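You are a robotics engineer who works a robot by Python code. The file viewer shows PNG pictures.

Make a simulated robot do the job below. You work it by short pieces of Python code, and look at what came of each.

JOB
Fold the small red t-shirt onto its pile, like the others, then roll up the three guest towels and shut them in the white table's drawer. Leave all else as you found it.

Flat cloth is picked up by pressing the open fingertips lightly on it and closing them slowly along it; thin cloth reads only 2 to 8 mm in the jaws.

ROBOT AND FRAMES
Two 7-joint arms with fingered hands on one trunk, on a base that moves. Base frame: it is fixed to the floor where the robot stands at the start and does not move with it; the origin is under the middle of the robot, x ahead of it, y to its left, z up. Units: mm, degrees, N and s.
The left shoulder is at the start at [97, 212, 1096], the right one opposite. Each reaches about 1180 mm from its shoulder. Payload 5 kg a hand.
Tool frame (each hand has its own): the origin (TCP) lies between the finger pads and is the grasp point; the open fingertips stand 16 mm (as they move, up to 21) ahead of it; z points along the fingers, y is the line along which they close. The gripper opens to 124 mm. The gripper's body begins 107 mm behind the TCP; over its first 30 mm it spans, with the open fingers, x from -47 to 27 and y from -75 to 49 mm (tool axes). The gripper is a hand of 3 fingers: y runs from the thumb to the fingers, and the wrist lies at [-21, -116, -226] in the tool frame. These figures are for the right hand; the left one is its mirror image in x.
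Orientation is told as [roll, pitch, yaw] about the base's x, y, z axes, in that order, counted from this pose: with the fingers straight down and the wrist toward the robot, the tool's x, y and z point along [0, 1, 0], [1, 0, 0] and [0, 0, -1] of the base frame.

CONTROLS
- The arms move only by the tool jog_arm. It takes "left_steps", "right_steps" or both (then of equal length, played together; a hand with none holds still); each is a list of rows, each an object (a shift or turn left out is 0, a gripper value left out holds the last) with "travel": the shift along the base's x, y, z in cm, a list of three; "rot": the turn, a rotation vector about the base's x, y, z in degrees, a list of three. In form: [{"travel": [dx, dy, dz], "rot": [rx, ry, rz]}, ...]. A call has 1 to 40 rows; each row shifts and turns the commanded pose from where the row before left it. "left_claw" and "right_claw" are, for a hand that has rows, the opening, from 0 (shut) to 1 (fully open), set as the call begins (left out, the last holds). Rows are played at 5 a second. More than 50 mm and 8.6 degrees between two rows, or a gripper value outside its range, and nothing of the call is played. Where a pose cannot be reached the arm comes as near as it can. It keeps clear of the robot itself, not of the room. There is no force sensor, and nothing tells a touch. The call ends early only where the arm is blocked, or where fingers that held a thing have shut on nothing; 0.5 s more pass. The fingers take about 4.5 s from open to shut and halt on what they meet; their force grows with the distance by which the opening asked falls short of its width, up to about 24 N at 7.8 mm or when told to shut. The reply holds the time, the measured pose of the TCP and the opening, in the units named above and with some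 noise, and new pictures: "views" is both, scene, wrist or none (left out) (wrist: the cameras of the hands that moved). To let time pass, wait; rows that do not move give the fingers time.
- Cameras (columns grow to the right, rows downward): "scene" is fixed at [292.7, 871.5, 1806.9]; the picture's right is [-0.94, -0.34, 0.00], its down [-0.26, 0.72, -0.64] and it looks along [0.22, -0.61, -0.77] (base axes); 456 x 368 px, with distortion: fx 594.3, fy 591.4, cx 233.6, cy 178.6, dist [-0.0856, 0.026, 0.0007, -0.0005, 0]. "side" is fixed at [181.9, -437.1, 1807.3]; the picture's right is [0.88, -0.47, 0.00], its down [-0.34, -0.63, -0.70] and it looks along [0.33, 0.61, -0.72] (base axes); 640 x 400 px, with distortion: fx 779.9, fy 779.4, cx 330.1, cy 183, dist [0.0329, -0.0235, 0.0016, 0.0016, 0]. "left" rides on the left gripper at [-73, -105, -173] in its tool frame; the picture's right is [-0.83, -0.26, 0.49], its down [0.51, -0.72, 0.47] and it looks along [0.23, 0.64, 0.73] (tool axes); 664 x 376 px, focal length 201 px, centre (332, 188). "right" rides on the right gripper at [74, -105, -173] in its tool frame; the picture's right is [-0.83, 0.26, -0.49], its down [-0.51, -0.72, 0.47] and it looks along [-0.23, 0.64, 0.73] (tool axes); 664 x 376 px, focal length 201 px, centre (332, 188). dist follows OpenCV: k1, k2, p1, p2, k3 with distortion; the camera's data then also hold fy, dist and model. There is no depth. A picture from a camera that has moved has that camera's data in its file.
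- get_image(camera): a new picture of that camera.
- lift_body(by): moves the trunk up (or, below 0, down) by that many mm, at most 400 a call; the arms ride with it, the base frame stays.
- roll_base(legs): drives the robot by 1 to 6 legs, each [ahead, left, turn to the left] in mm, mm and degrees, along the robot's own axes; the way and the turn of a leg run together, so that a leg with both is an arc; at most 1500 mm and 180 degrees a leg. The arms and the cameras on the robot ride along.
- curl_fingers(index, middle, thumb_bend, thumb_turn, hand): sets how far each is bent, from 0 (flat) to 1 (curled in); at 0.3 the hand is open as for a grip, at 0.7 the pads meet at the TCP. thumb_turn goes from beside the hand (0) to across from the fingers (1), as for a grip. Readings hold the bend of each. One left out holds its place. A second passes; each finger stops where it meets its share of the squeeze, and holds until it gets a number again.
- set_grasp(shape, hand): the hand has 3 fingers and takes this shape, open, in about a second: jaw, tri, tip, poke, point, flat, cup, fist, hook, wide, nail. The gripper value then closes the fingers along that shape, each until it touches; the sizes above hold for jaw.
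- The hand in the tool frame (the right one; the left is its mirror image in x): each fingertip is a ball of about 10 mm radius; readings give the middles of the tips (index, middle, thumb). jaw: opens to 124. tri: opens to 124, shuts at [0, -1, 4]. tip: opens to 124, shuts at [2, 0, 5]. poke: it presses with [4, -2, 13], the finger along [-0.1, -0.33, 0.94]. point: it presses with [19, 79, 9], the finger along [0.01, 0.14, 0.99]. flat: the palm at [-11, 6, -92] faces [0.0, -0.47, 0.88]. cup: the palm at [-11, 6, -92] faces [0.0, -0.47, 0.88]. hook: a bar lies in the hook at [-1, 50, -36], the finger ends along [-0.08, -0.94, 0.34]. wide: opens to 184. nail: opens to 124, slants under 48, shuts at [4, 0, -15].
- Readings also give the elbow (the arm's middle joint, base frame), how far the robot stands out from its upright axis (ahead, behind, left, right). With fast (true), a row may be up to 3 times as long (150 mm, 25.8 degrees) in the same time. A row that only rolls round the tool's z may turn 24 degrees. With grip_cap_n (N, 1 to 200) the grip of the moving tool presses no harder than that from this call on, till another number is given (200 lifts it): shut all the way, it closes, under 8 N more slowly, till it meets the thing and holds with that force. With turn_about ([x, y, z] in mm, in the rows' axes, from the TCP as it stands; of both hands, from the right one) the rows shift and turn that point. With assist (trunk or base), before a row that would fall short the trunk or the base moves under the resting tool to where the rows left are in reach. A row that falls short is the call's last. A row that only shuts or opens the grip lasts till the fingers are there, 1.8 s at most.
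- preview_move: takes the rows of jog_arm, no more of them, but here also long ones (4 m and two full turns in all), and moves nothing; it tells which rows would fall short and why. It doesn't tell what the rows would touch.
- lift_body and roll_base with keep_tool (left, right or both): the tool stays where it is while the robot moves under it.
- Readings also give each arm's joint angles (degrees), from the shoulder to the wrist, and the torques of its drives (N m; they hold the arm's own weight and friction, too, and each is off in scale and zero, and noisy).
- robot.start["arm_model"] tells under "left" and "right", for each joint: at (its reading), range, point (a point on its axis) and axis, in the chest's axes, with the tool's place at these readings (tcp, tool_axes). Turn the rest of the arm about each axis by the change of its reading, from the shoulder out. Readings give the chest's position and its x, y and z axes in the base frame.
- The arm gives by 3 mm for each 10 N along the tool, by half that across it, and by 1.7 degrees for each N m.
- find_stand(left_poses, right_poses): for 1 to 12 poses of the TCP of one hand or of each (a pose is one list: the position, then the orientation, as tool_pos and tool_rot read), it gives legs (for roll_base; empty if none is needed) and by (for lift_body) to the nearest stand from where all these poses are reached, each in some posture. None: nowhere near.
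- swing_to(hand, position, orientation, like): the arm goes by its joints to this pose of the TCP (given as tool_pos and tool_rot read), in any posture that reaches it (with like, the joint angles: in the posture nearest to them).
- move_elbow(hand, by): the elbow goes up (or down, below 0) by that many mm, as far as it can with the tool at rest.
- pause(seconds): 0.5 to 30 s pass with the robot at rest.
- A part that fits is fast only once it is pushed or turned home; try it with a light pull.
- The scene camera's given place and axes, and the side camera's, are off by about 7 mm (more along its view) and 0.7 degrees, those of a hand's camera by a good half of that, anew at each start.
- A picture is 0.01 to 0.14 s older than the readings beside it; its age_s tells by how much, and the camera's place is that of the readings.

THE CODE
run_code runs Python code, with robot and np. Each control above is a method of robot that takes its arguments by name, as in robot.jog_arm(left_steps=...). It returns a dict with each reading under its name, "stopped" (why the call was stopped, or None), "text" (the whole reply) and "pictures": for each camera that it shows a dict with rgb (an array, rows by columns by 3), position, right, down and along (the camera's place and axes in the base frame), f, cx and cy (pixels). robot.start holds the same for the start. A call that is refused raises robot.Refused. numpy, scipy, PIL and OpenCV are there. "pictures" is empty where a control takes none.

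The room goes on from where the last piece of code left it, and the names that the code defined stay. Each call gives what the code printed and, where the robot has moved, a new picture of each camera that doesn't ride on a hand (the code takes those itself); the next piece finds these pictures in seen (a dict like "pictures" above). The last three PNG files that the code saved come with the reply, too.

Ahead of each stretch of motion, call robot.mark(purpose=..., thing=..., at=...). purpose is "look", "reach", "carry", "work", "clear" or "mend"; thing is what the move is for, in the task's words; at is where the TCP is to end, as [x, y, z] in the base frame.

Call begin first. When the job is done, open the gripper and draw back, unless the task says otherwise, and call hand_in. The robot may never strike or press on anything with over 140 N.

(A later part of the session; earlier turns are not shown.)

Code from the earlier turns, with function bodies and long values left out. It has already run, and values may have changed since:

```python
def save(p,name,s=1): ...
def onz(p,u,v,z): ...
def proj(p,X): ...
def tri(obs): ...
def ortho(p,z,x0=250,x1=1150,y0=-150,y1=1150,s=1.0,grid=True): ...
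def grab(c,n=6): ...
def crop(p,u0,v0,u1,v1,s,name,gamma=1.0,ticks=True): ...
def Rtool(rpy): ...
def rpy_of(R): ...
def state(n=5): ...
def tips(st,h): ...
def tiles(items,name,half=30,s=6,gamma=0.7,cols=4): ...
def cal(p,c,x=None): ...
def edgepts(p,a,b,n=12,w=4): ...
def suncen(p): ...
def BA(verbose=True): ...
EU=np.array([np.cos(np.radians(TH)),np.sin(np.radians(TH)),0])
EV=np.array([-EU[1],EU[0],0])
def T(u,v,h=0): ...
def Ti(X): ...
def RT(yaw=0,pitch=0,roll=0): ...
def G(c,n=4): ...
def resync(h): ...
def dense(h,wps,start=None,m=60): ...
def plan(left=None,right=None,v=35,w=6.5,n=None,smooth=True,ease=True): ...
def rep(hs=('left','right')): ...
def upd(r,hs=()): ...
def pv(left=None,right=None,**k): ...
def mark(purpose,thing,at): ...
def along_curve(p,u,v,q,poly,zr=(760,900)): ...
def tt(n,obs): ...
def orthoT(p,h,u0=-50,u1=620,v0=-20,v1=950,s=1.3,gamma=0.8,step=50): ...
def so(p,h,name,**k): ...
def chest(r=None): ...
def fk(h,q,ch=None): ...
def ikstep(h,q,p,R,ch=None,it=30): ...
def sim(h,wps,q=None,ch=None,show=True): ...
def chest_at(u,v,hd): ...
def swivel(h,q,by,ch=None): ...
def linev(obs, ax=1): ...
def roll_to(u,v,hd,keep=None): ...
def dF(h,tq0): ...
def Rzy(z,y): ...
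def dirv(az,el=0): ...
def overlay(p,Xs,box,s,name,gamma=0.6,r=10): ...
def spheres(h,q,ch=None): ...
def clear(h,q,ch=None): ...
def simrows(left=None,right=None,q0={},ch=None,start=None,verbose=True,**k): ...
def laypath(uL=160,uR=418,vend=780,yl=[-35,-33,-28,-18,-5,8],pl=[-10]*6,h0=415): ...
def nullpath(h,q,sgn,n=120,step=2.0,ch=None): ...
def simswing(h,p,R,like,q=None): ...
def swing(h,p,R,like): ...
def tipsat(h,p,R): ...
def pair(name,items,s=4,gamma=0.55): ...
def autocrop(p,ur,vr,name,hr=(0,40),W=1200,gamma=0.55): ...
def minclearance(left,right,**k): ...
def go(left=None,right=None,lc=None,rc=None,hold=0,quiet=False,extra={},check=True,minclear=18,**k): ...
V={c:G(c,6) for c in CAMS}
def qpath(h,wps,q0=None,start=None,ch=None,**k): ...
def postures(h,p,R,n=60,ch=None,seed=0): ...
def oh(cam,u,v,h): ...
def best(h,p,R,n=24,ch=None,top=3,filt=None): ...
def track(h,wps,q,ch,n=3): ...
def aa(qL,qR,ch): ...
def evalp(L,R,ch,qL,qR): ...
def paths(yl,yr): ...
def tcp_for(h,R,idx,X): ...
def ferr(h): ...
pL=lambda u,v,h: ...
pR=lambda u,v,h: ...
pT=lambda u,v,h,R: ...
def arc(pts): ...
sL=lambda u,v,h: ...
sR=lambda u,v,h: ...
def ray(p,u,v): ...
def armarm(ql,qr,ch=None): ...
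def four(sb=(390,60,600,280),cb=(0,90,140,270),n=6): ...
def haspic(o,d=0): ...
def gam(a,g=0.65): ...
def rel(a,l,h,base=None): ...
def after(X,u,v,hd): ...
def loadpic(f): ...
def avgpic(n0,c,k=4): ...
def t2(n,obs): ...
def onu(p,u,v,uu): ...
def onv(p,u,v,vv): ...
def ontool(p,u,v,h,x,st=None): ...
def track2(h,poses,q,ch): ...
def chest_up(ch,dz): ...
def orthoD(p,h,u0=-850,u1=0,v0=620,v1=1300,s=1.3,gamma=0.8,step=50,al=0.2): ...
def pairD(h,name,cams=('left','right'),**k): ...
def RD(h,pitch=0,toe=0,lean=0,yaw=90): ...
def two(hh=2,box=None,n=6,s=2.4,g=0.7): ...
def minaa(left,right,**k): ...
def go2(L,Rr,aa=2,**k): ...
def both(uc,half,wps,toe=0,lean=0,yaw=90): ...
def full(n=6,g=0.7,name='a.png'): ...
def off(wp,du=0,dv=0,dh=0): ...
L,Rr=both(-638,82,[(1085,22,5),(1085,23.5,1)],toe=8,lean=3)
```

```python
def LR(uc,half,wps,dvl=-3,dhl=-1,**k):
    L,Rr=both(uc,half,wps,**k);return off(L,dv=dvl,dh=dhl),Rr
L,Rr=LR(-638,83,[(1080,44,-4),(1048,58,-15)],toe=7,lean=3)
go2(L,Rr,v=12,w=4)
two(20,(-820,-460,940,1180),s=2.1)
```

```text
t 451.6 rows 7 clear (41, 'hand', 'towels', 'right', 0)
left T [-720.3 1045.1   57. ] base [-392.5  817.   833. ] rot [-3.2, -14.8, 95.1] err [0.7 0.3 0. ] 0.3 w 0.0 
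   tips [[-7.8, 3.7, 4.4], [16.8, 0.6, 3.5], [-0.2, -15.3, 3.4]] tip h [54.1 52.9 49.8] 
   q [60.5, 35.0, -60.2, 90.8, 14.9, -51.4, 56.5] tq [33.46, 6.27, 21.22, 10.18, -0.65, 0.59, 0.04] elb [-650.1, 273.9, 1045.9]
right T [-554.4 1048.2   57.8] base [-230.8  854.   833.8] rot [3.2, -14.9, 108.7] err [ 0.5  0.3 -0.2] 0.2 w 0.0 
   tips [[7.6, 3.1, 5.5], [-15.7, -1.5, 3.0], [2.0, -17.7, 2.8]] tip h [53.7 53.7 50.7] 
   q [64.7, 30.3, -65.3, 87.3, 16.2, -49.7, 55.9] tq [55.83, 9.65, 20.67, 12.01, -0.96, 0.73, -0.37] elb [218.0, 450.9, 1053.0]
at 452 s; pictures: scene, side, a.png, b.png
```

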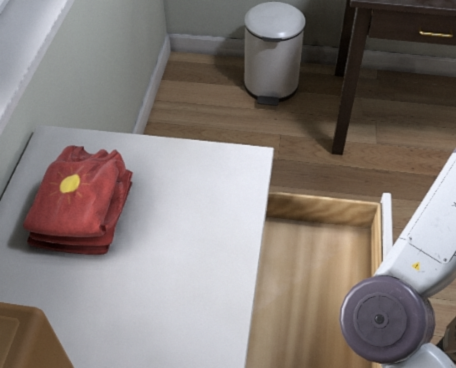

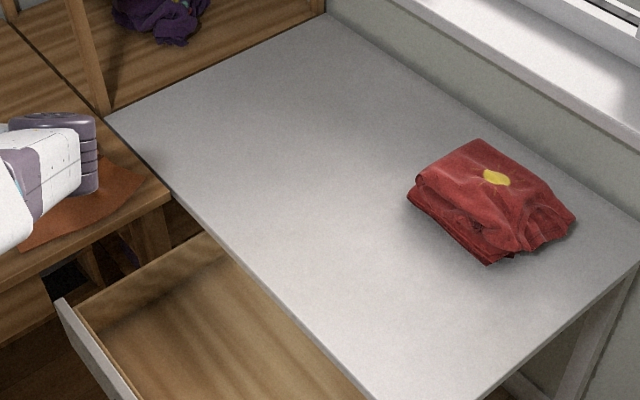

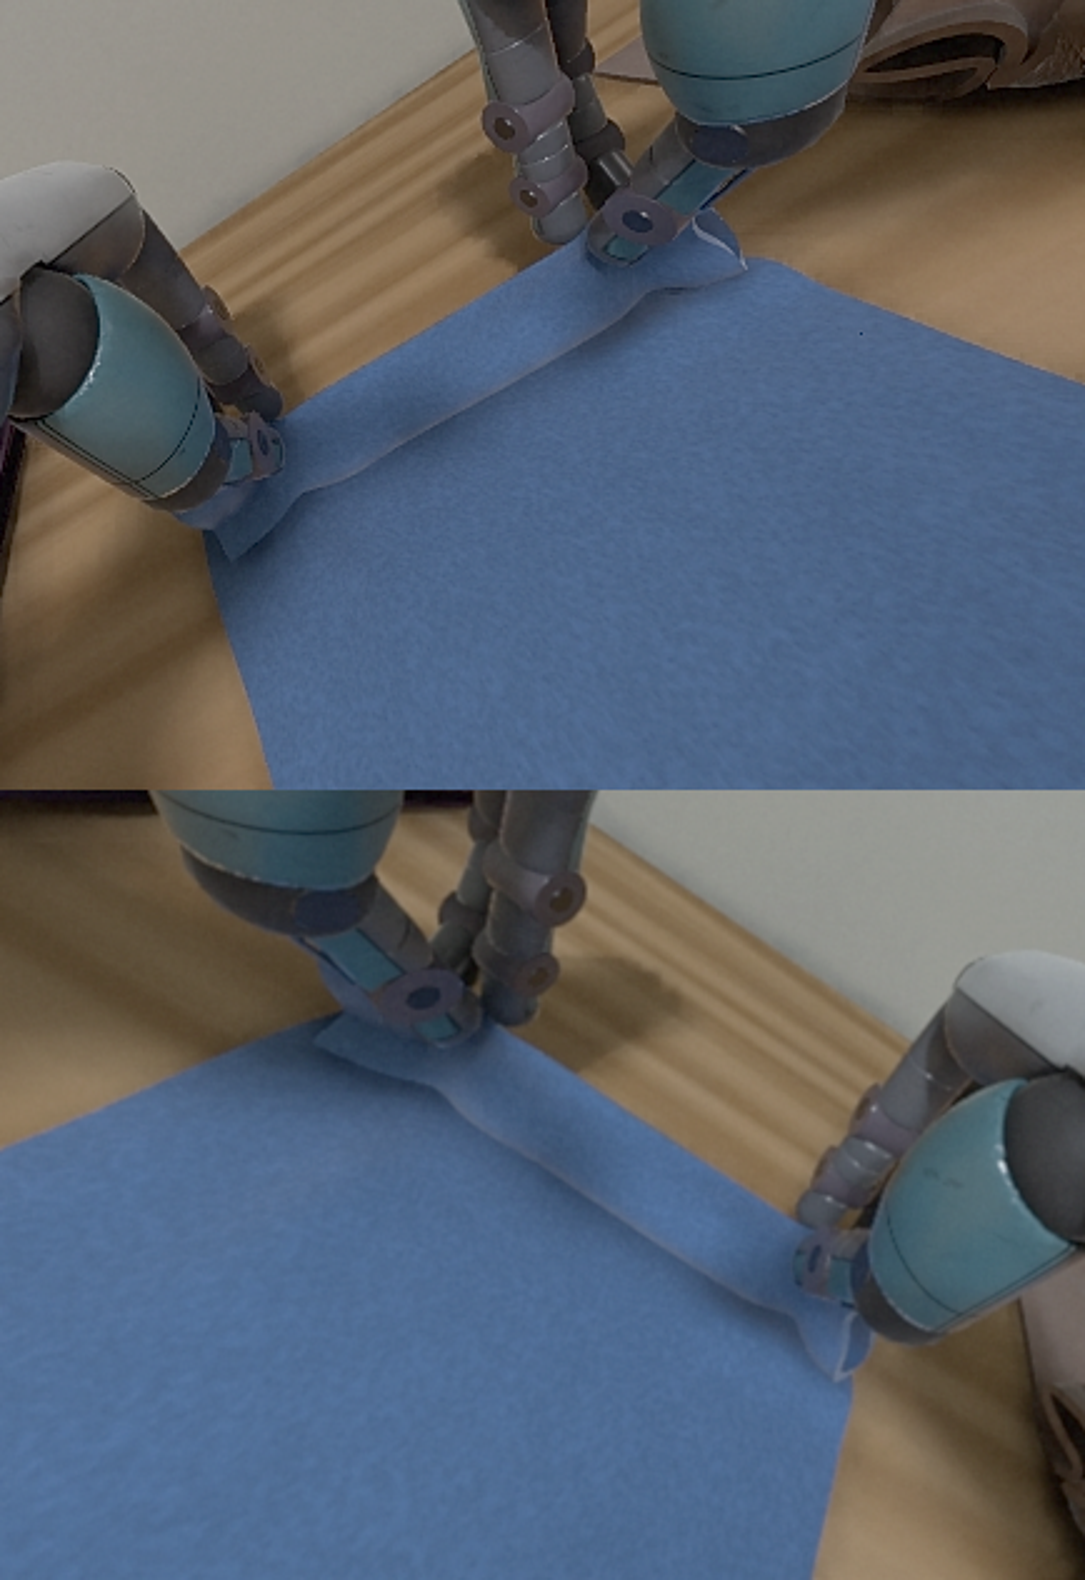

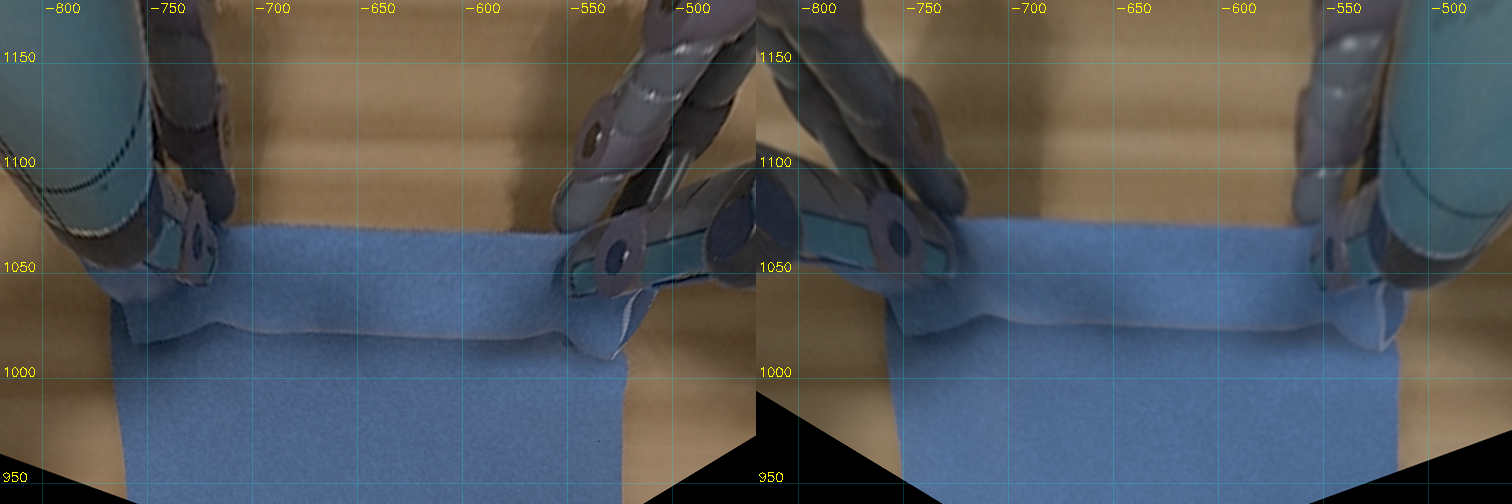

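```python
L,Rr=LR(-638,83,[(1018,54,-24),(994,40,-30)],toe=6,lean=3)
go2(L,Rr,v=12,w=4,quiet=True)
L,Rr=LR(-638,83,[(992,47,-28)],toe=6,lean=3)
go2(L,Rr,lc=0.38,rc=0.38,n=5,ease=False,quiet=True)
L,Rr=LR(-638,82,[(992,70,-20),(1022,76,3)],toe=8,lean=3)
go2(L,Rr,v=16,w=5,hold=1)
two(20,(-820,-460,880,1120),s=2.1)
```

```text
t 457.9 rows 9 clear (71, 'hand', 'towels', 'right', 0)
left T [-720.3 1018.9   73.9] base [-387.1  791.3  849.9] rot [-3.0, 3.3, 93.8] err [-0.2 -0.2 -1.1] 0.3 w 47.4 
   tips [[-7.7, 34.1, 5.4], [15.5, 32.8, 4.9], [0.0, -35.1, 2.8]] tip h [67.  66.3 73.1] 
   q [67.6, 33.9, -61.5, 88.1, 37.2, -65.2, 45.1] tq [35.15, 4.14, 22.29, 10.31, -0.24, 1.12, 0.09] elb [-647.9, 311.1, 1081.1]
right T [-555.2 1021.9   75.2] base [-226.2  828.1  851.2] rot [3.2, 3.1, 109.7] err [ 0.8  0.  -0.8] 0.3 w 44.6 
   tips [[9.5, 33.0, 4.1], [-15.4, 33.0, 4.9], [0.2, -34.9, 3.5]] tip h [69.9 67.7 73.6] 
   q [72.0, 28.9, -67.2, 84.4, 39.0, -63.2, 44.9] tq [58.8, 7.67, 20.86, 12.33, -0.6, 0.8, -0.26] elb [200.8, 485.0, 1094.1]
at 458 s; pictures: scene, side, a.png, b.png
```

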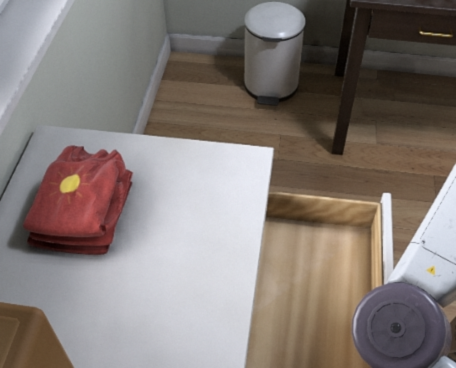

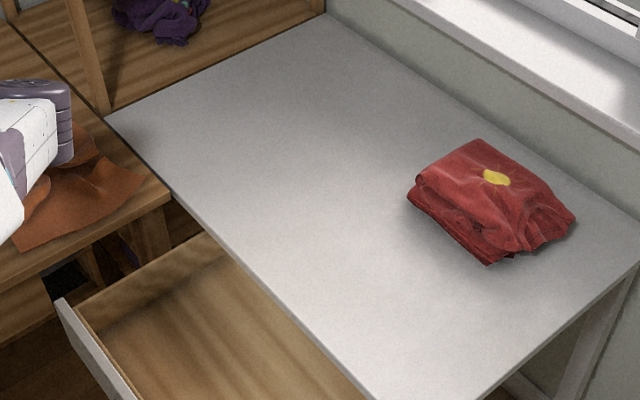

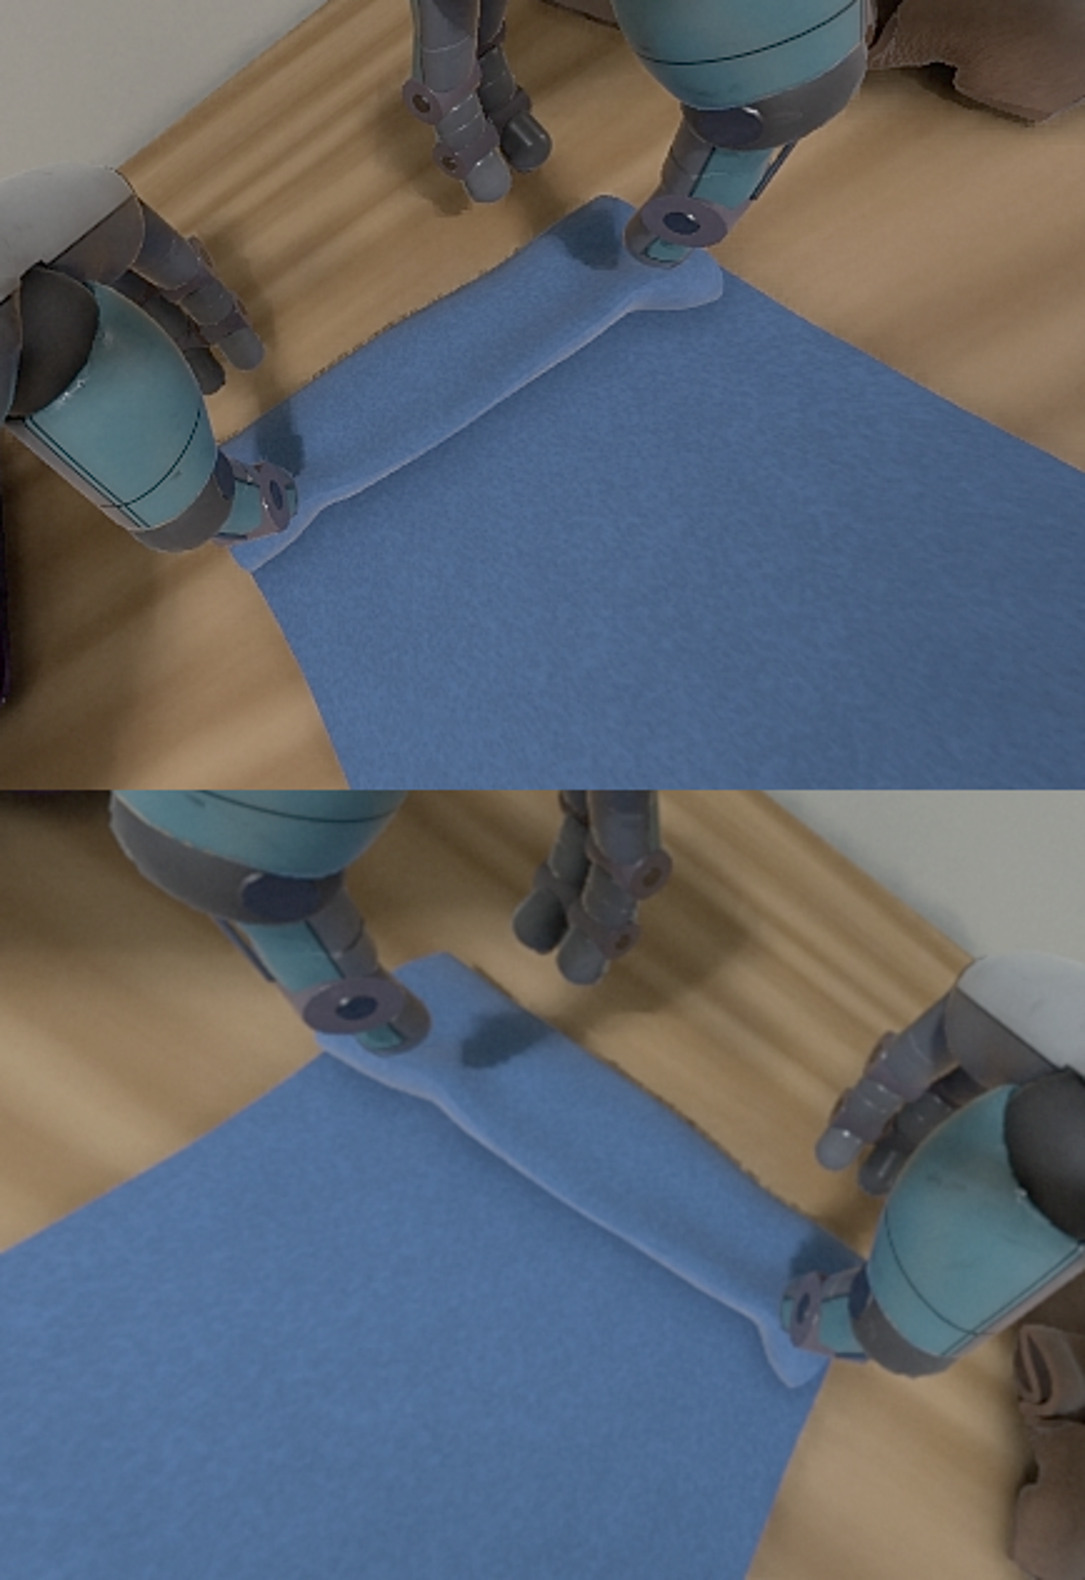

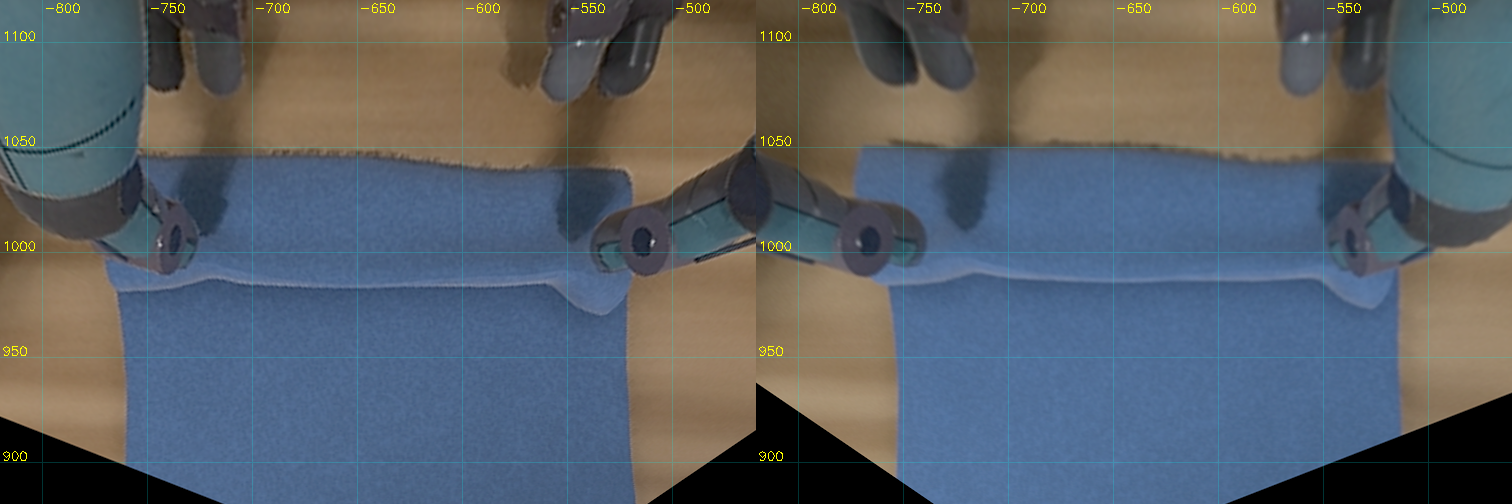

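```python
L,Rr=LR(-640,82,[(1036,56,9),(1036,23.5,10)],dvl=3,dhl=-1.5,toe=8,lean=3)
go2(L,Rr,lc=0.23,rc=0.23,v=13)
L,Rr=LR(-640,82,[(1035,23.5,8),(1030,26,1)],dvl=3,dhl=-2,toe=8,lean=3)
go2(L,Rr,lc=0,rc=0,n=6,ease=False)
L,Rr=LR(-640,83,[(1026,46,-6),(998,58,-22)],dvl=0,toe=7,lean=3)
go2(L,Rr,v=12,w=4.5)
two(20,(-820,-460,880,1120),s=2.1)
```

```text
t 459.7 rows 7 clear (30, 'hand', 'towels', 'right', 6)
left T [-722.  1039.7   22.6] base [-393.1  811.3  798.6] rot [-3.0, 10.0, 93.7] err [-0.2  0.6  0.6] 0.1 w 26.4 
   tips [[-8.0, 23.6, 5.2], [15.2, 22.6, 4.9], [-0.1, -24.8, 4.1]] tip h [13.8 13.1 22.9] 
   q [68.5, 28.6, -62.1, 75.3, 42.6, -64.2, 37.9] tq [34.64, 2.83, 17.88, 8.79, 0.16, 0.38, 0.0] elb [-613.0, 337.0, 1075.1]
right T [-557.9 1036.8   25.2] base [-231.9  842.2  801.2] rot [3.3, 10.2, 109.8] err [-0.1  0.8  1.7] 0.4 w 29.1 
   tips [[7.7, 23.6, 5.2], [-15.0, 23.8, 4.8], [-0.1, -25.3, 3.7]] tip h [16.3 15.4 26. ] 
   q [72.9, 23.7, -68.7, 72.1, 45.3, -62.4, 38.4] tq [56.57, 5.72, 17.11, 9.52, -0.35, 0.41, -0.4] elb [158.2, 495.9, 1091.0]
t 461.5 rows 6 clear (31, 'hand', 'towels', 'right', 0)
left T [-721.7 1033.3   26.6] base [-391.5  805.1  802.6] rot [-2.9, 1.0, 93.7] err [0.2 0.3 2.6] 0.2 w 0.0 
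   tips [[-8.0, 1.9, 4.8], [14.1, 4.9, 3.7], [-0.4, -17.7, 3.8]] tip h [22.2 22.1 23.1] 
   q [65.5, 32.2, -62.5, 83.0, 33.8, -58.6, 44.7] tq [31.14, 4.91, 17.13, 7.79, -0.08, 0.35, 0.04] elb [-634.9, 308.9, 1064.0]
right T [-558.  1029.8   29.4] base [-230.5  835.3  805.4] rot [3.3, 1.0, 109.9] err [ 0.1 -0.2  3.4] 0.3 w 1.6 
   tips [[8.4, 2.4, 3.6], [-16.7, 5.2, 5.0], [0.2, -18.4, 2.4]] tip h [26.2 23.4 27.3] 
   q [69.6, 27.4, -68.2, 80.3, 35.4, -57.3, 45.2] tq [50.33, 6.96, 15.63, 8.71, -0.46, 0.35, -0.33] elb [191.0, 477.0, 1074.0]
t 463.7 rows 7 clear (44, 'hand', 'towels', 'right', 0)
left T [-722.9  998.7   56.2] base [-385.5  771.   832.2] rot [-3.1, -22.0, 94.9] err [-0.   0.7 -0.8] 0.1 w 0.0 
   tips [[-5.7, 3.3, 5.2], [14.5, 1.8, 2.5], [0.0, -15.6, 2.9]] tip h [52.9 53.8 47.7] 
   q [53.1, 38.4, -58.2, 99.8, 1.3, -50.3, 64.2] tq [28.28, 8.51, 21.01, 10.34, -0.99, 0.22, 0.03] elb [-665.9, 221.9, 1022.9]
right T [-556.5  998.6   58.2] base [-222.7  805.1  834.2] rot [3.0, -21.8, 109.2] err [0.3 0.7 0.2] 0.4 w 0.0 
   tips [[9.3, -2.3, 3.7], [-17.4, 3.3, 5.5], [-1.4, -12.7, 3.4]] tip h [54.4 53.5 50.3] 
   q [58.3, 34.2, -64.3, 97.1, 2.7, -49.5, 63.9] tq [48.7, 12.27, 21.01, 11.85, -1.33, 0.07, -0.32] elb [252.8, 414.1, 1030.1]
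at 464 s; pictures: scene, side, a.png, b.png
```

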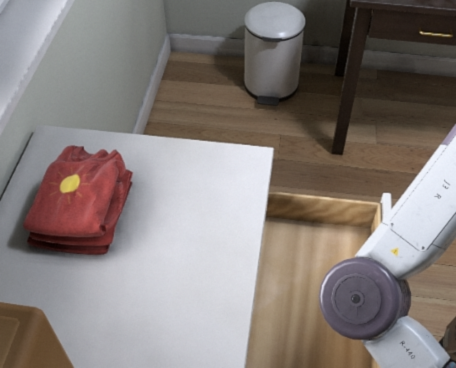

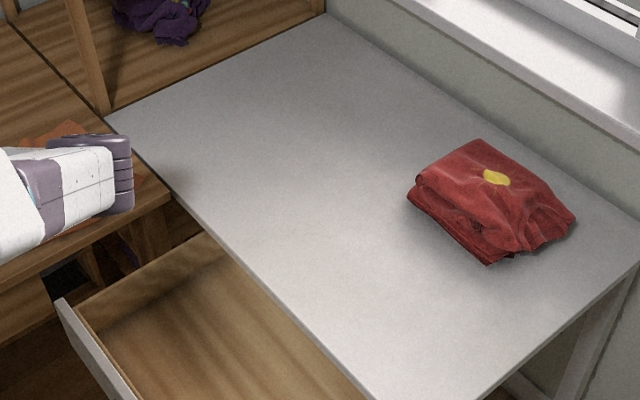

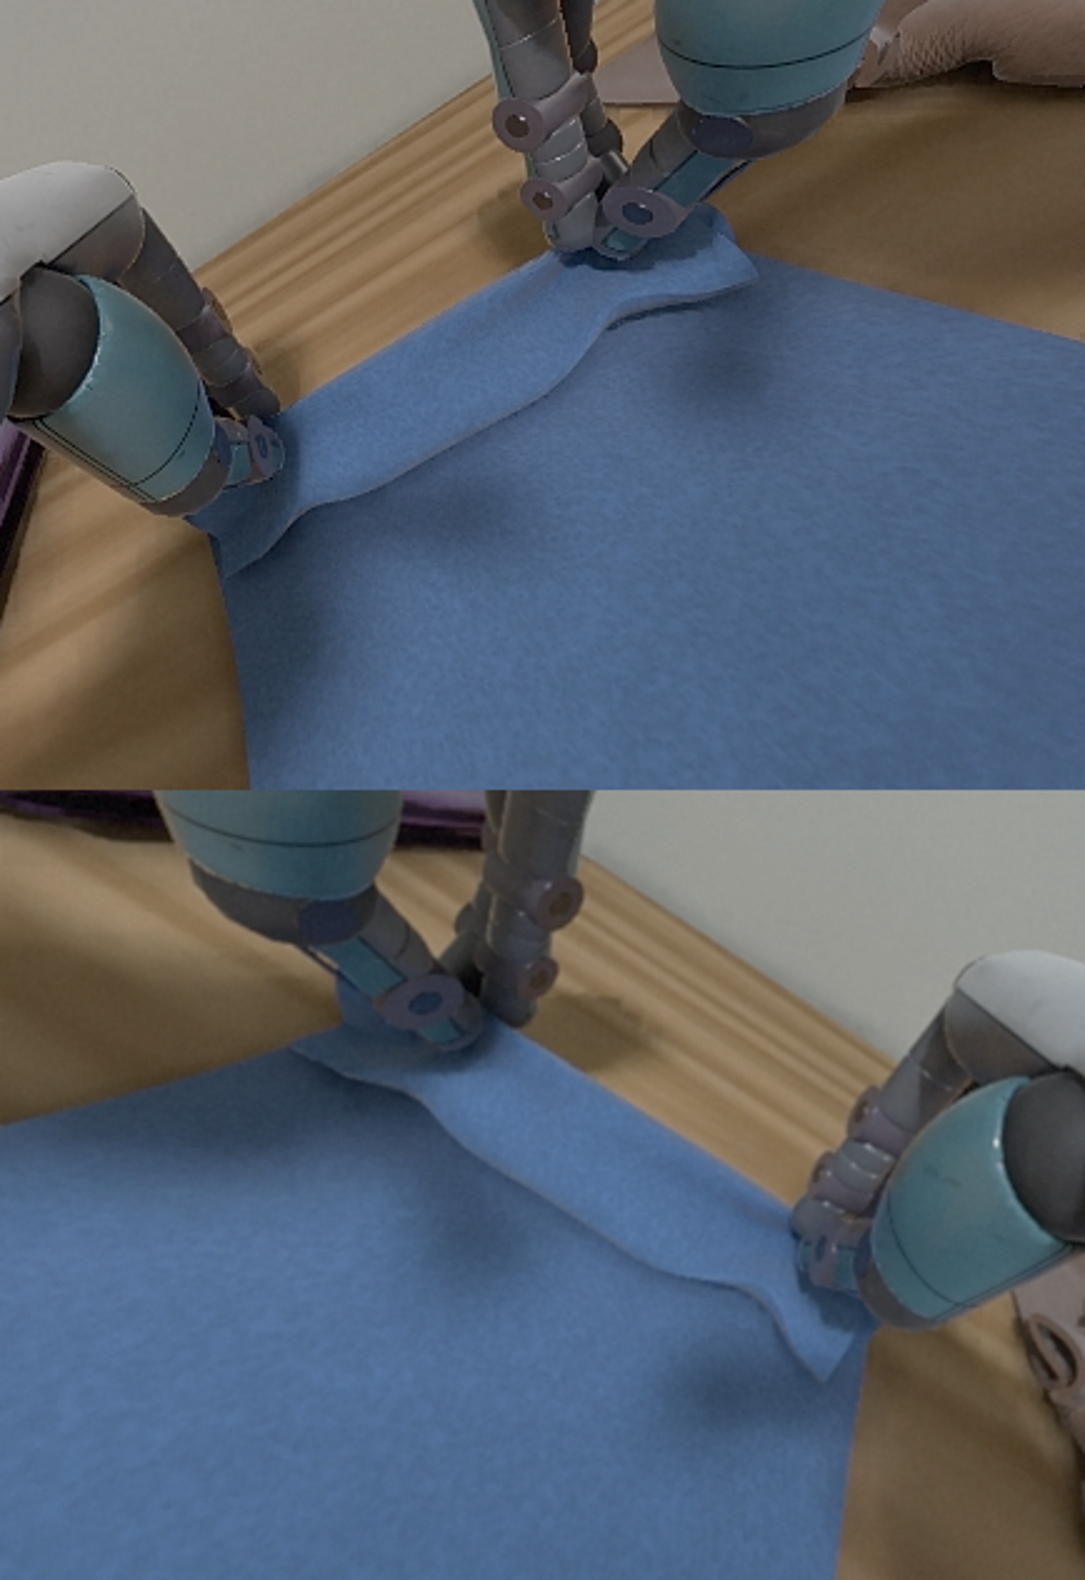

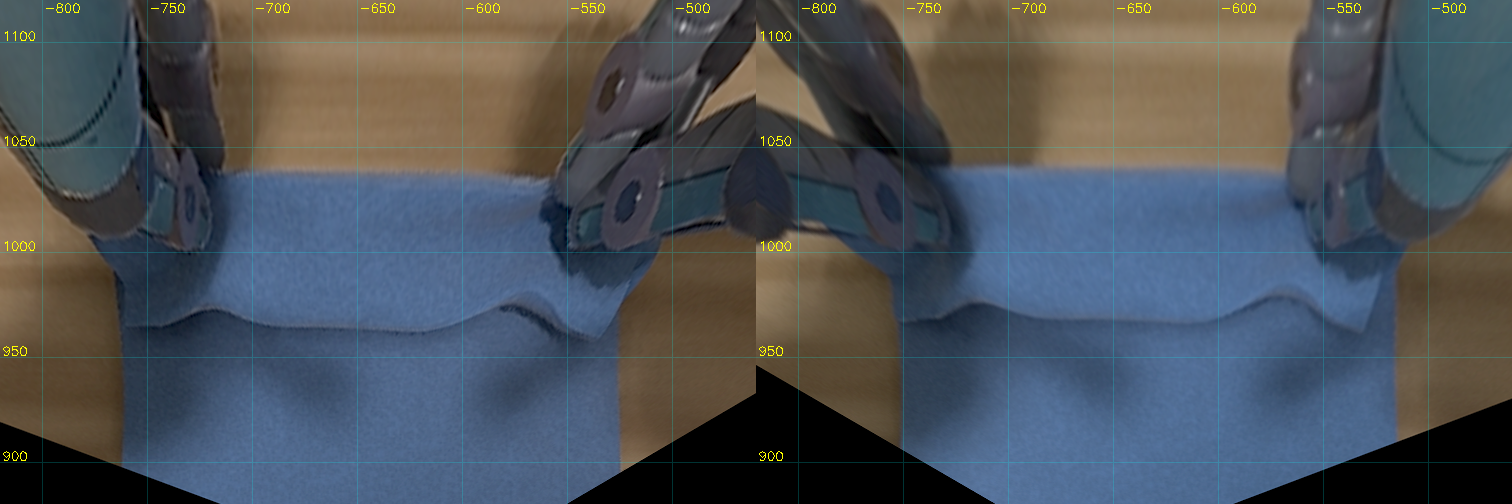

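```python
L,Rr=LR(-640,82,[(974,55,-30),(959,42,-36)],dvl=0,toe=6,lean=3)
go2(L,Rr,v=11,w=4)
two(20,(-820,-460,860,1100),s=2.1)
```

```text
t 465.4 rows 6 clear (43, 'wrist', 'towels', 'right', 5)
left T [-721.8  959.7   41. ] base [-376.5  733.1  817. ] rot [-3.1, -36.0, 95.9] err [0.  0.7 0. ] 0.1 w 0.0 
   tips [[-5.7, 3.3, 5.2], [15.3, 1.5, 4.8], [0.0, -15.6, 2.9]] tip h [39.  37.3 29.5] 
   q [40.1, 37.6, -53.1, 103.3, -27.3, -44.8, 78.2] tq [22.71, 7.82, 16.97, 13.62, -0.79, 0.04, 0.05] elb [-650.9, 152.1, 974.9]
right T [-557.5  959.6   42.1] base [-215.6  766.7  818.1] rot [3.3, -35.9, 107.9] err [0.4 0.7 0.1] 0.4 w 0.0 
   tips [[9.3, -2.3, 3.7], [-17.4, 3.3, 5.5], [-1.4, -12.7, 3.4]] tip h [38.2 38.8 31.8] 
   q [45.2, 34.3, -59.0, 101.0, -26.2, -44.1, 77.9] tq [39.24, 12.01, 16.3, 15.26, -1.08, -0.08, -0.18] elb [266.9, 341.0, 976.0]
at 466 s; pictures: scene, side, a.png, b.png
```

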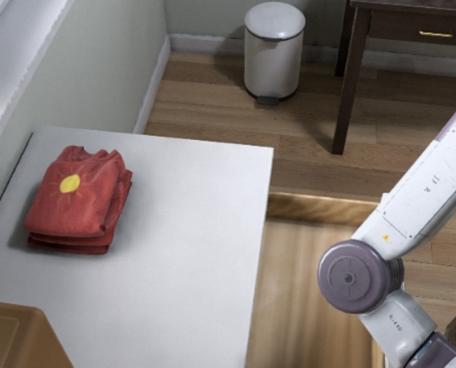

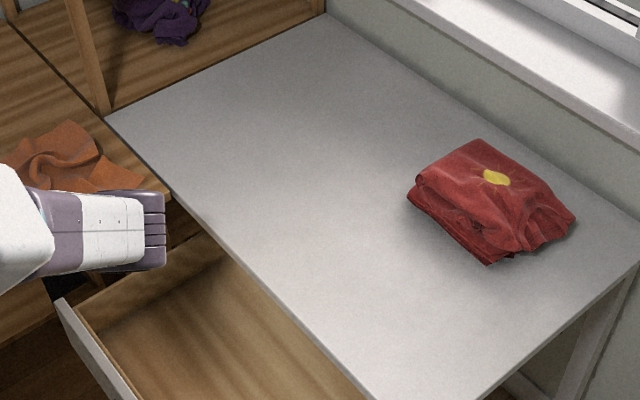

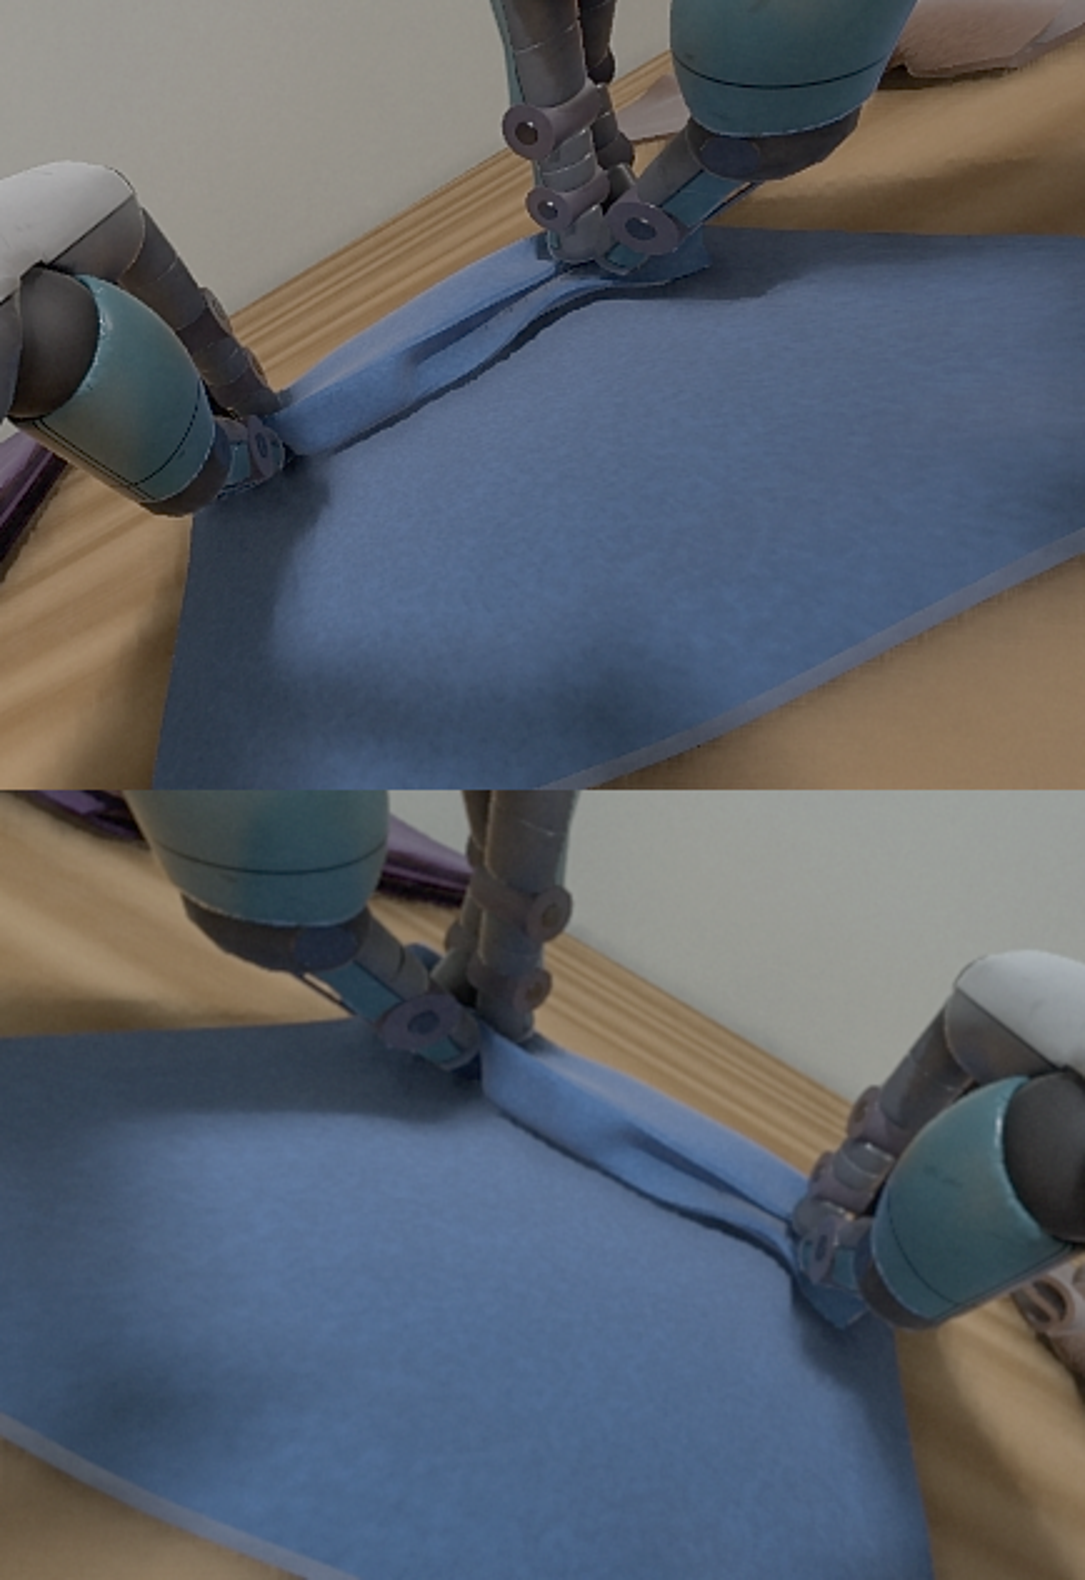

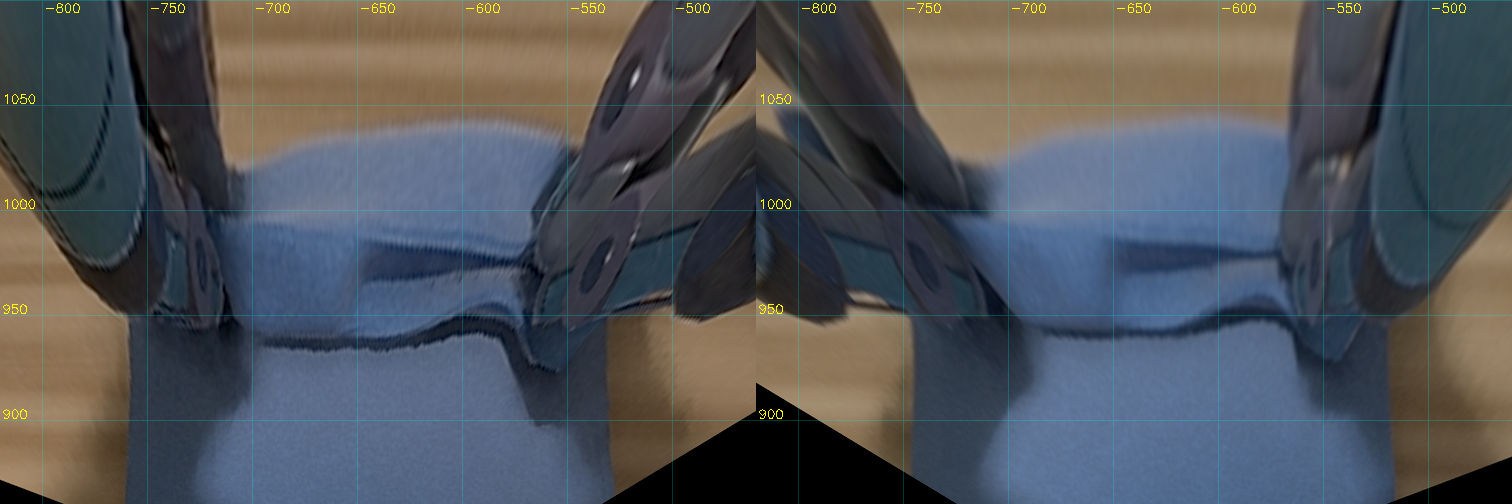

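```python
L,Rr=LR(-640,82,[(934,39,-34)],dvl=2,toe=6,lean=3)
go2(L,Rr,v=9,w=4,quiet=True)
L,Rr=LR(-640,82,[(931,46,-30)],dvl=2,toe=6,lean=3)
go2(L,Rr,lc=0.38,rc=0.38,n=5,ease=False,quiet=True)
L,Rr=LR(-640,82,[(929,74,-20),(955,84,2)],dvl=0,toe=8,lean=3)
go2(L,Rr,v=16,w=5,hold=1)
two(25,(-820,-460,780,1060),s=2.1)
```

```text
t 470.9 rows 9 clear (70, 'hand', 'towels', 'right', 0)
left T [-722.3  955.8   82.4] base [-376.1  729.2  858.4] rot [-3.1, 2.0, 94.0] err [-0.4  0.8 -0.6] 0.2 w 45.3 
   tips [[-8.4, 33.4, 5.2], [14.4, 32.1, 5.2], [-0.5, -35.7, 4.5]] tip h [76.5 75.3 79.2] 
   q [62.2, 38.1, -59.1, 100.1, 32.8, -69.1, 50.0] tq [31.15, 5.6, 21.16, 10.67, -0.41, 1.03, 0.13] elb [-672.0, 269.0, 1065.9]
right T [-557.6  954.9   83.4] base [-214.8  762.1  859.4] rot [3.1, 2.2, 109.8] err [ 0.4  0.  -0.6] 0.2 w 47.4 
   tips [[9.7, 34.2, 5.3], [-15.5, 32.5, 5.0], [0.2, -34.3, 3.3]] tip h [77.3 76.3 81.4] 
   q [67.2, 33.4, -65.2, 97.3, 34.2, -67.9, 50.0] tq [53.28, 8.81, 21.01, 12.9, -0.67, 0.94, -0.24] elb [240.1, 457.1, 1076.1]
at 471 s; pictures: scene, side, a.png, b.png
```

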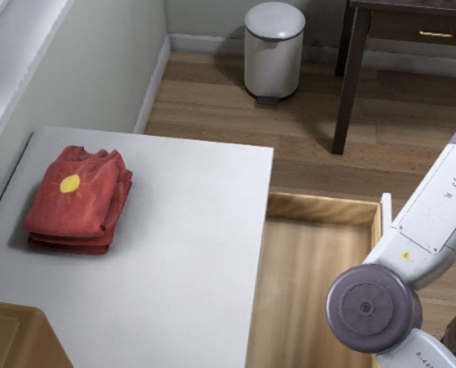

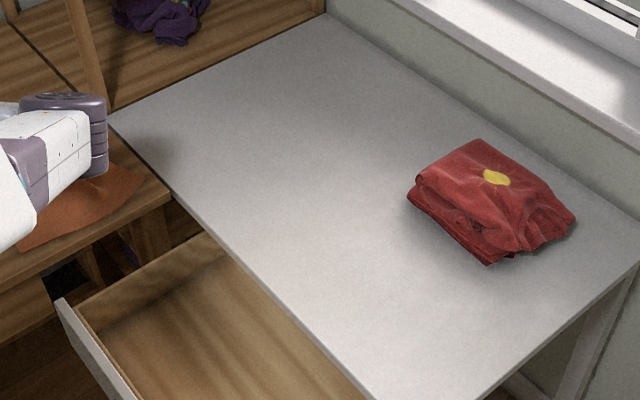

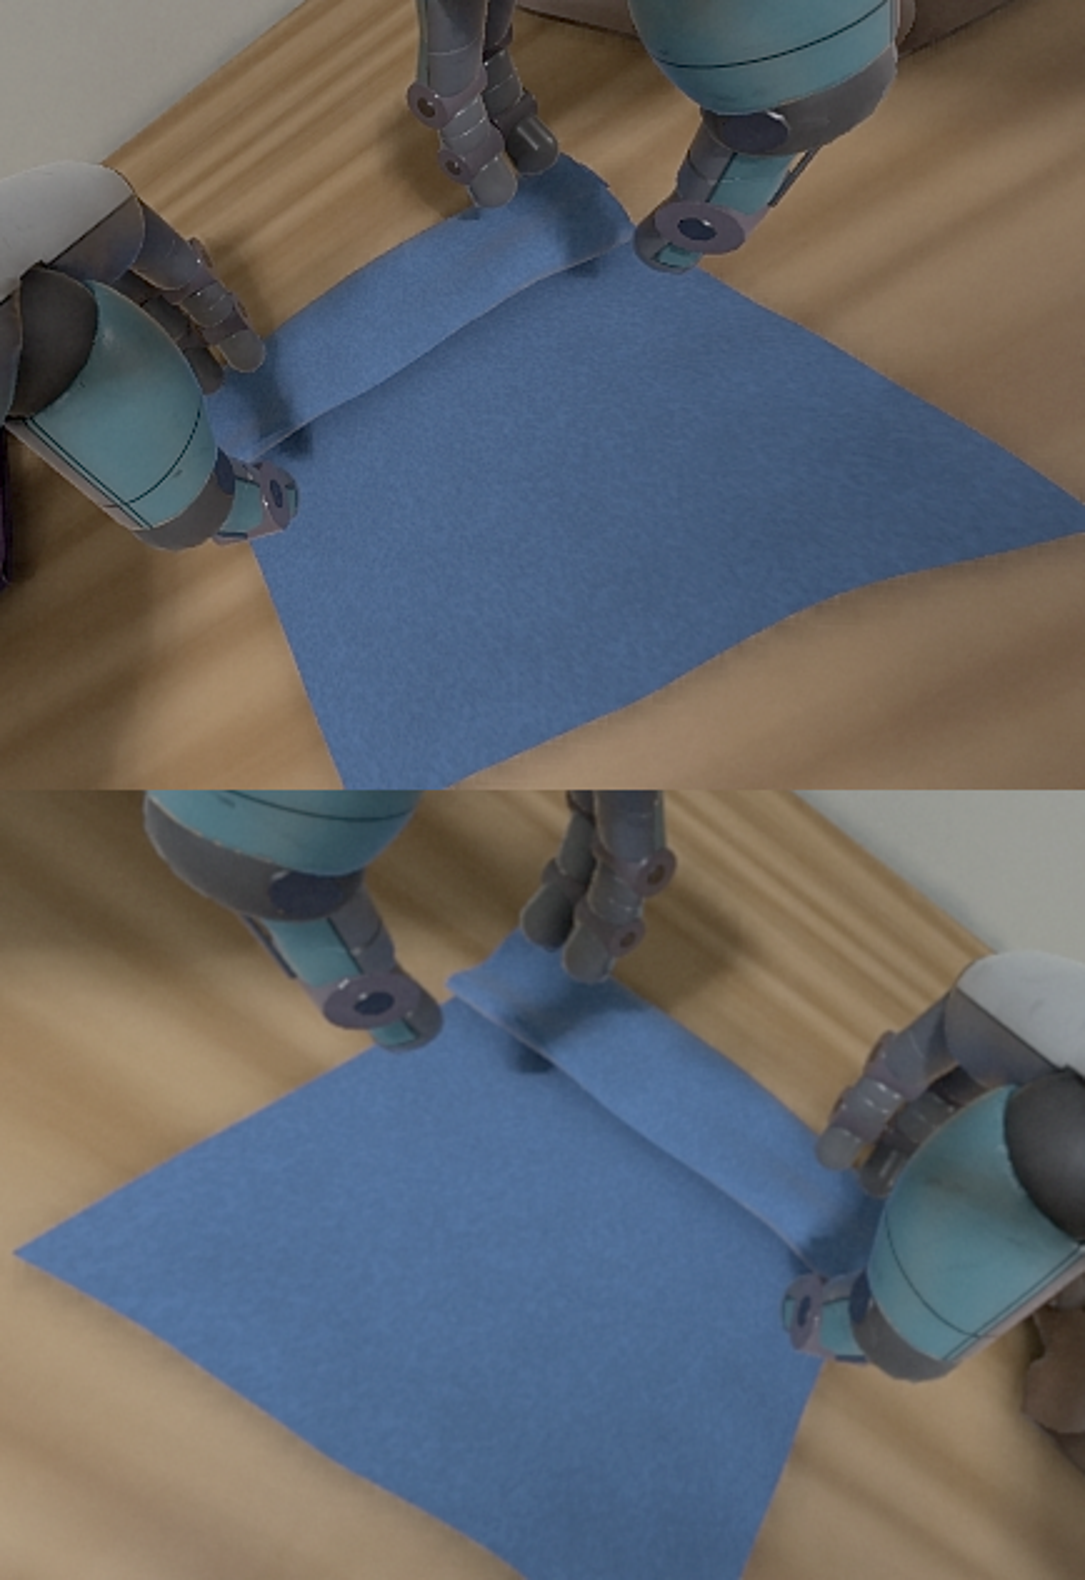

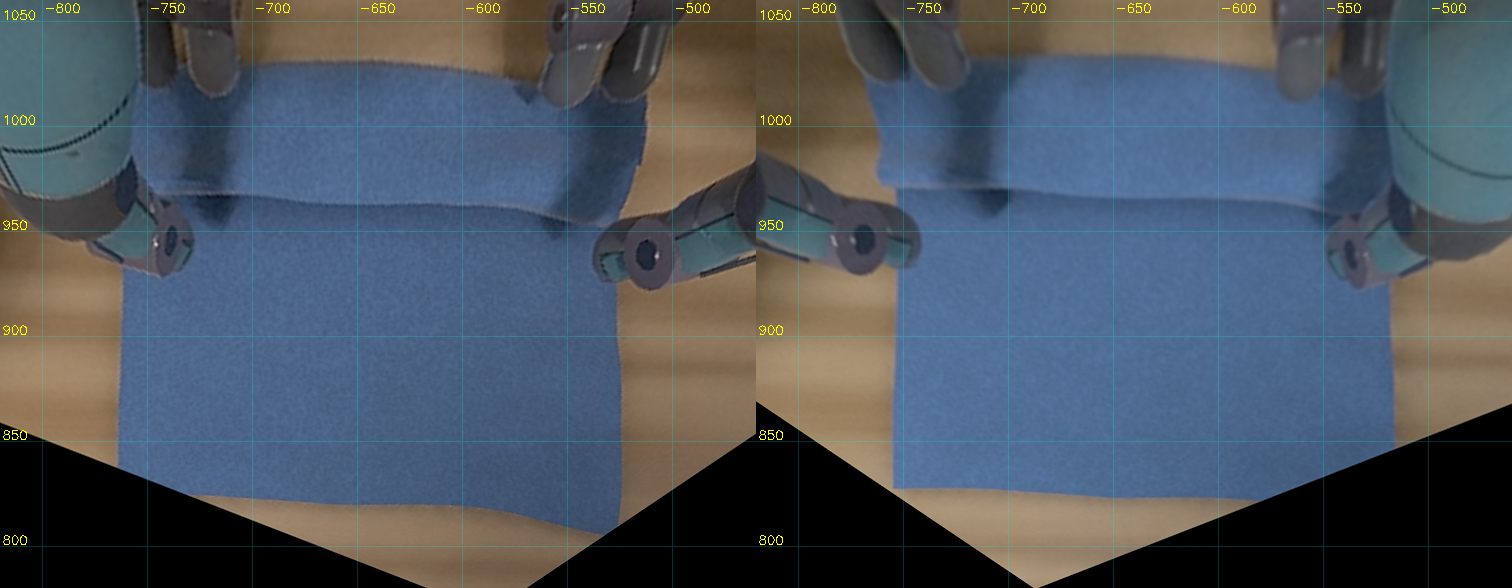

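```python
for c in ['left','right']: V[c]=G(c,10)
crop(V['left'],420,100,520,180,10,'a.png',0.7)
crop(V['right'],150,100,250,180,10,'c.png',0.7)
pairD(5,'b.png',u0=-820,u1=-460,v0=780,v1=1060,s=2.1)
```

```text
at 471 s; pictures: a.png, c.png, b.png
```

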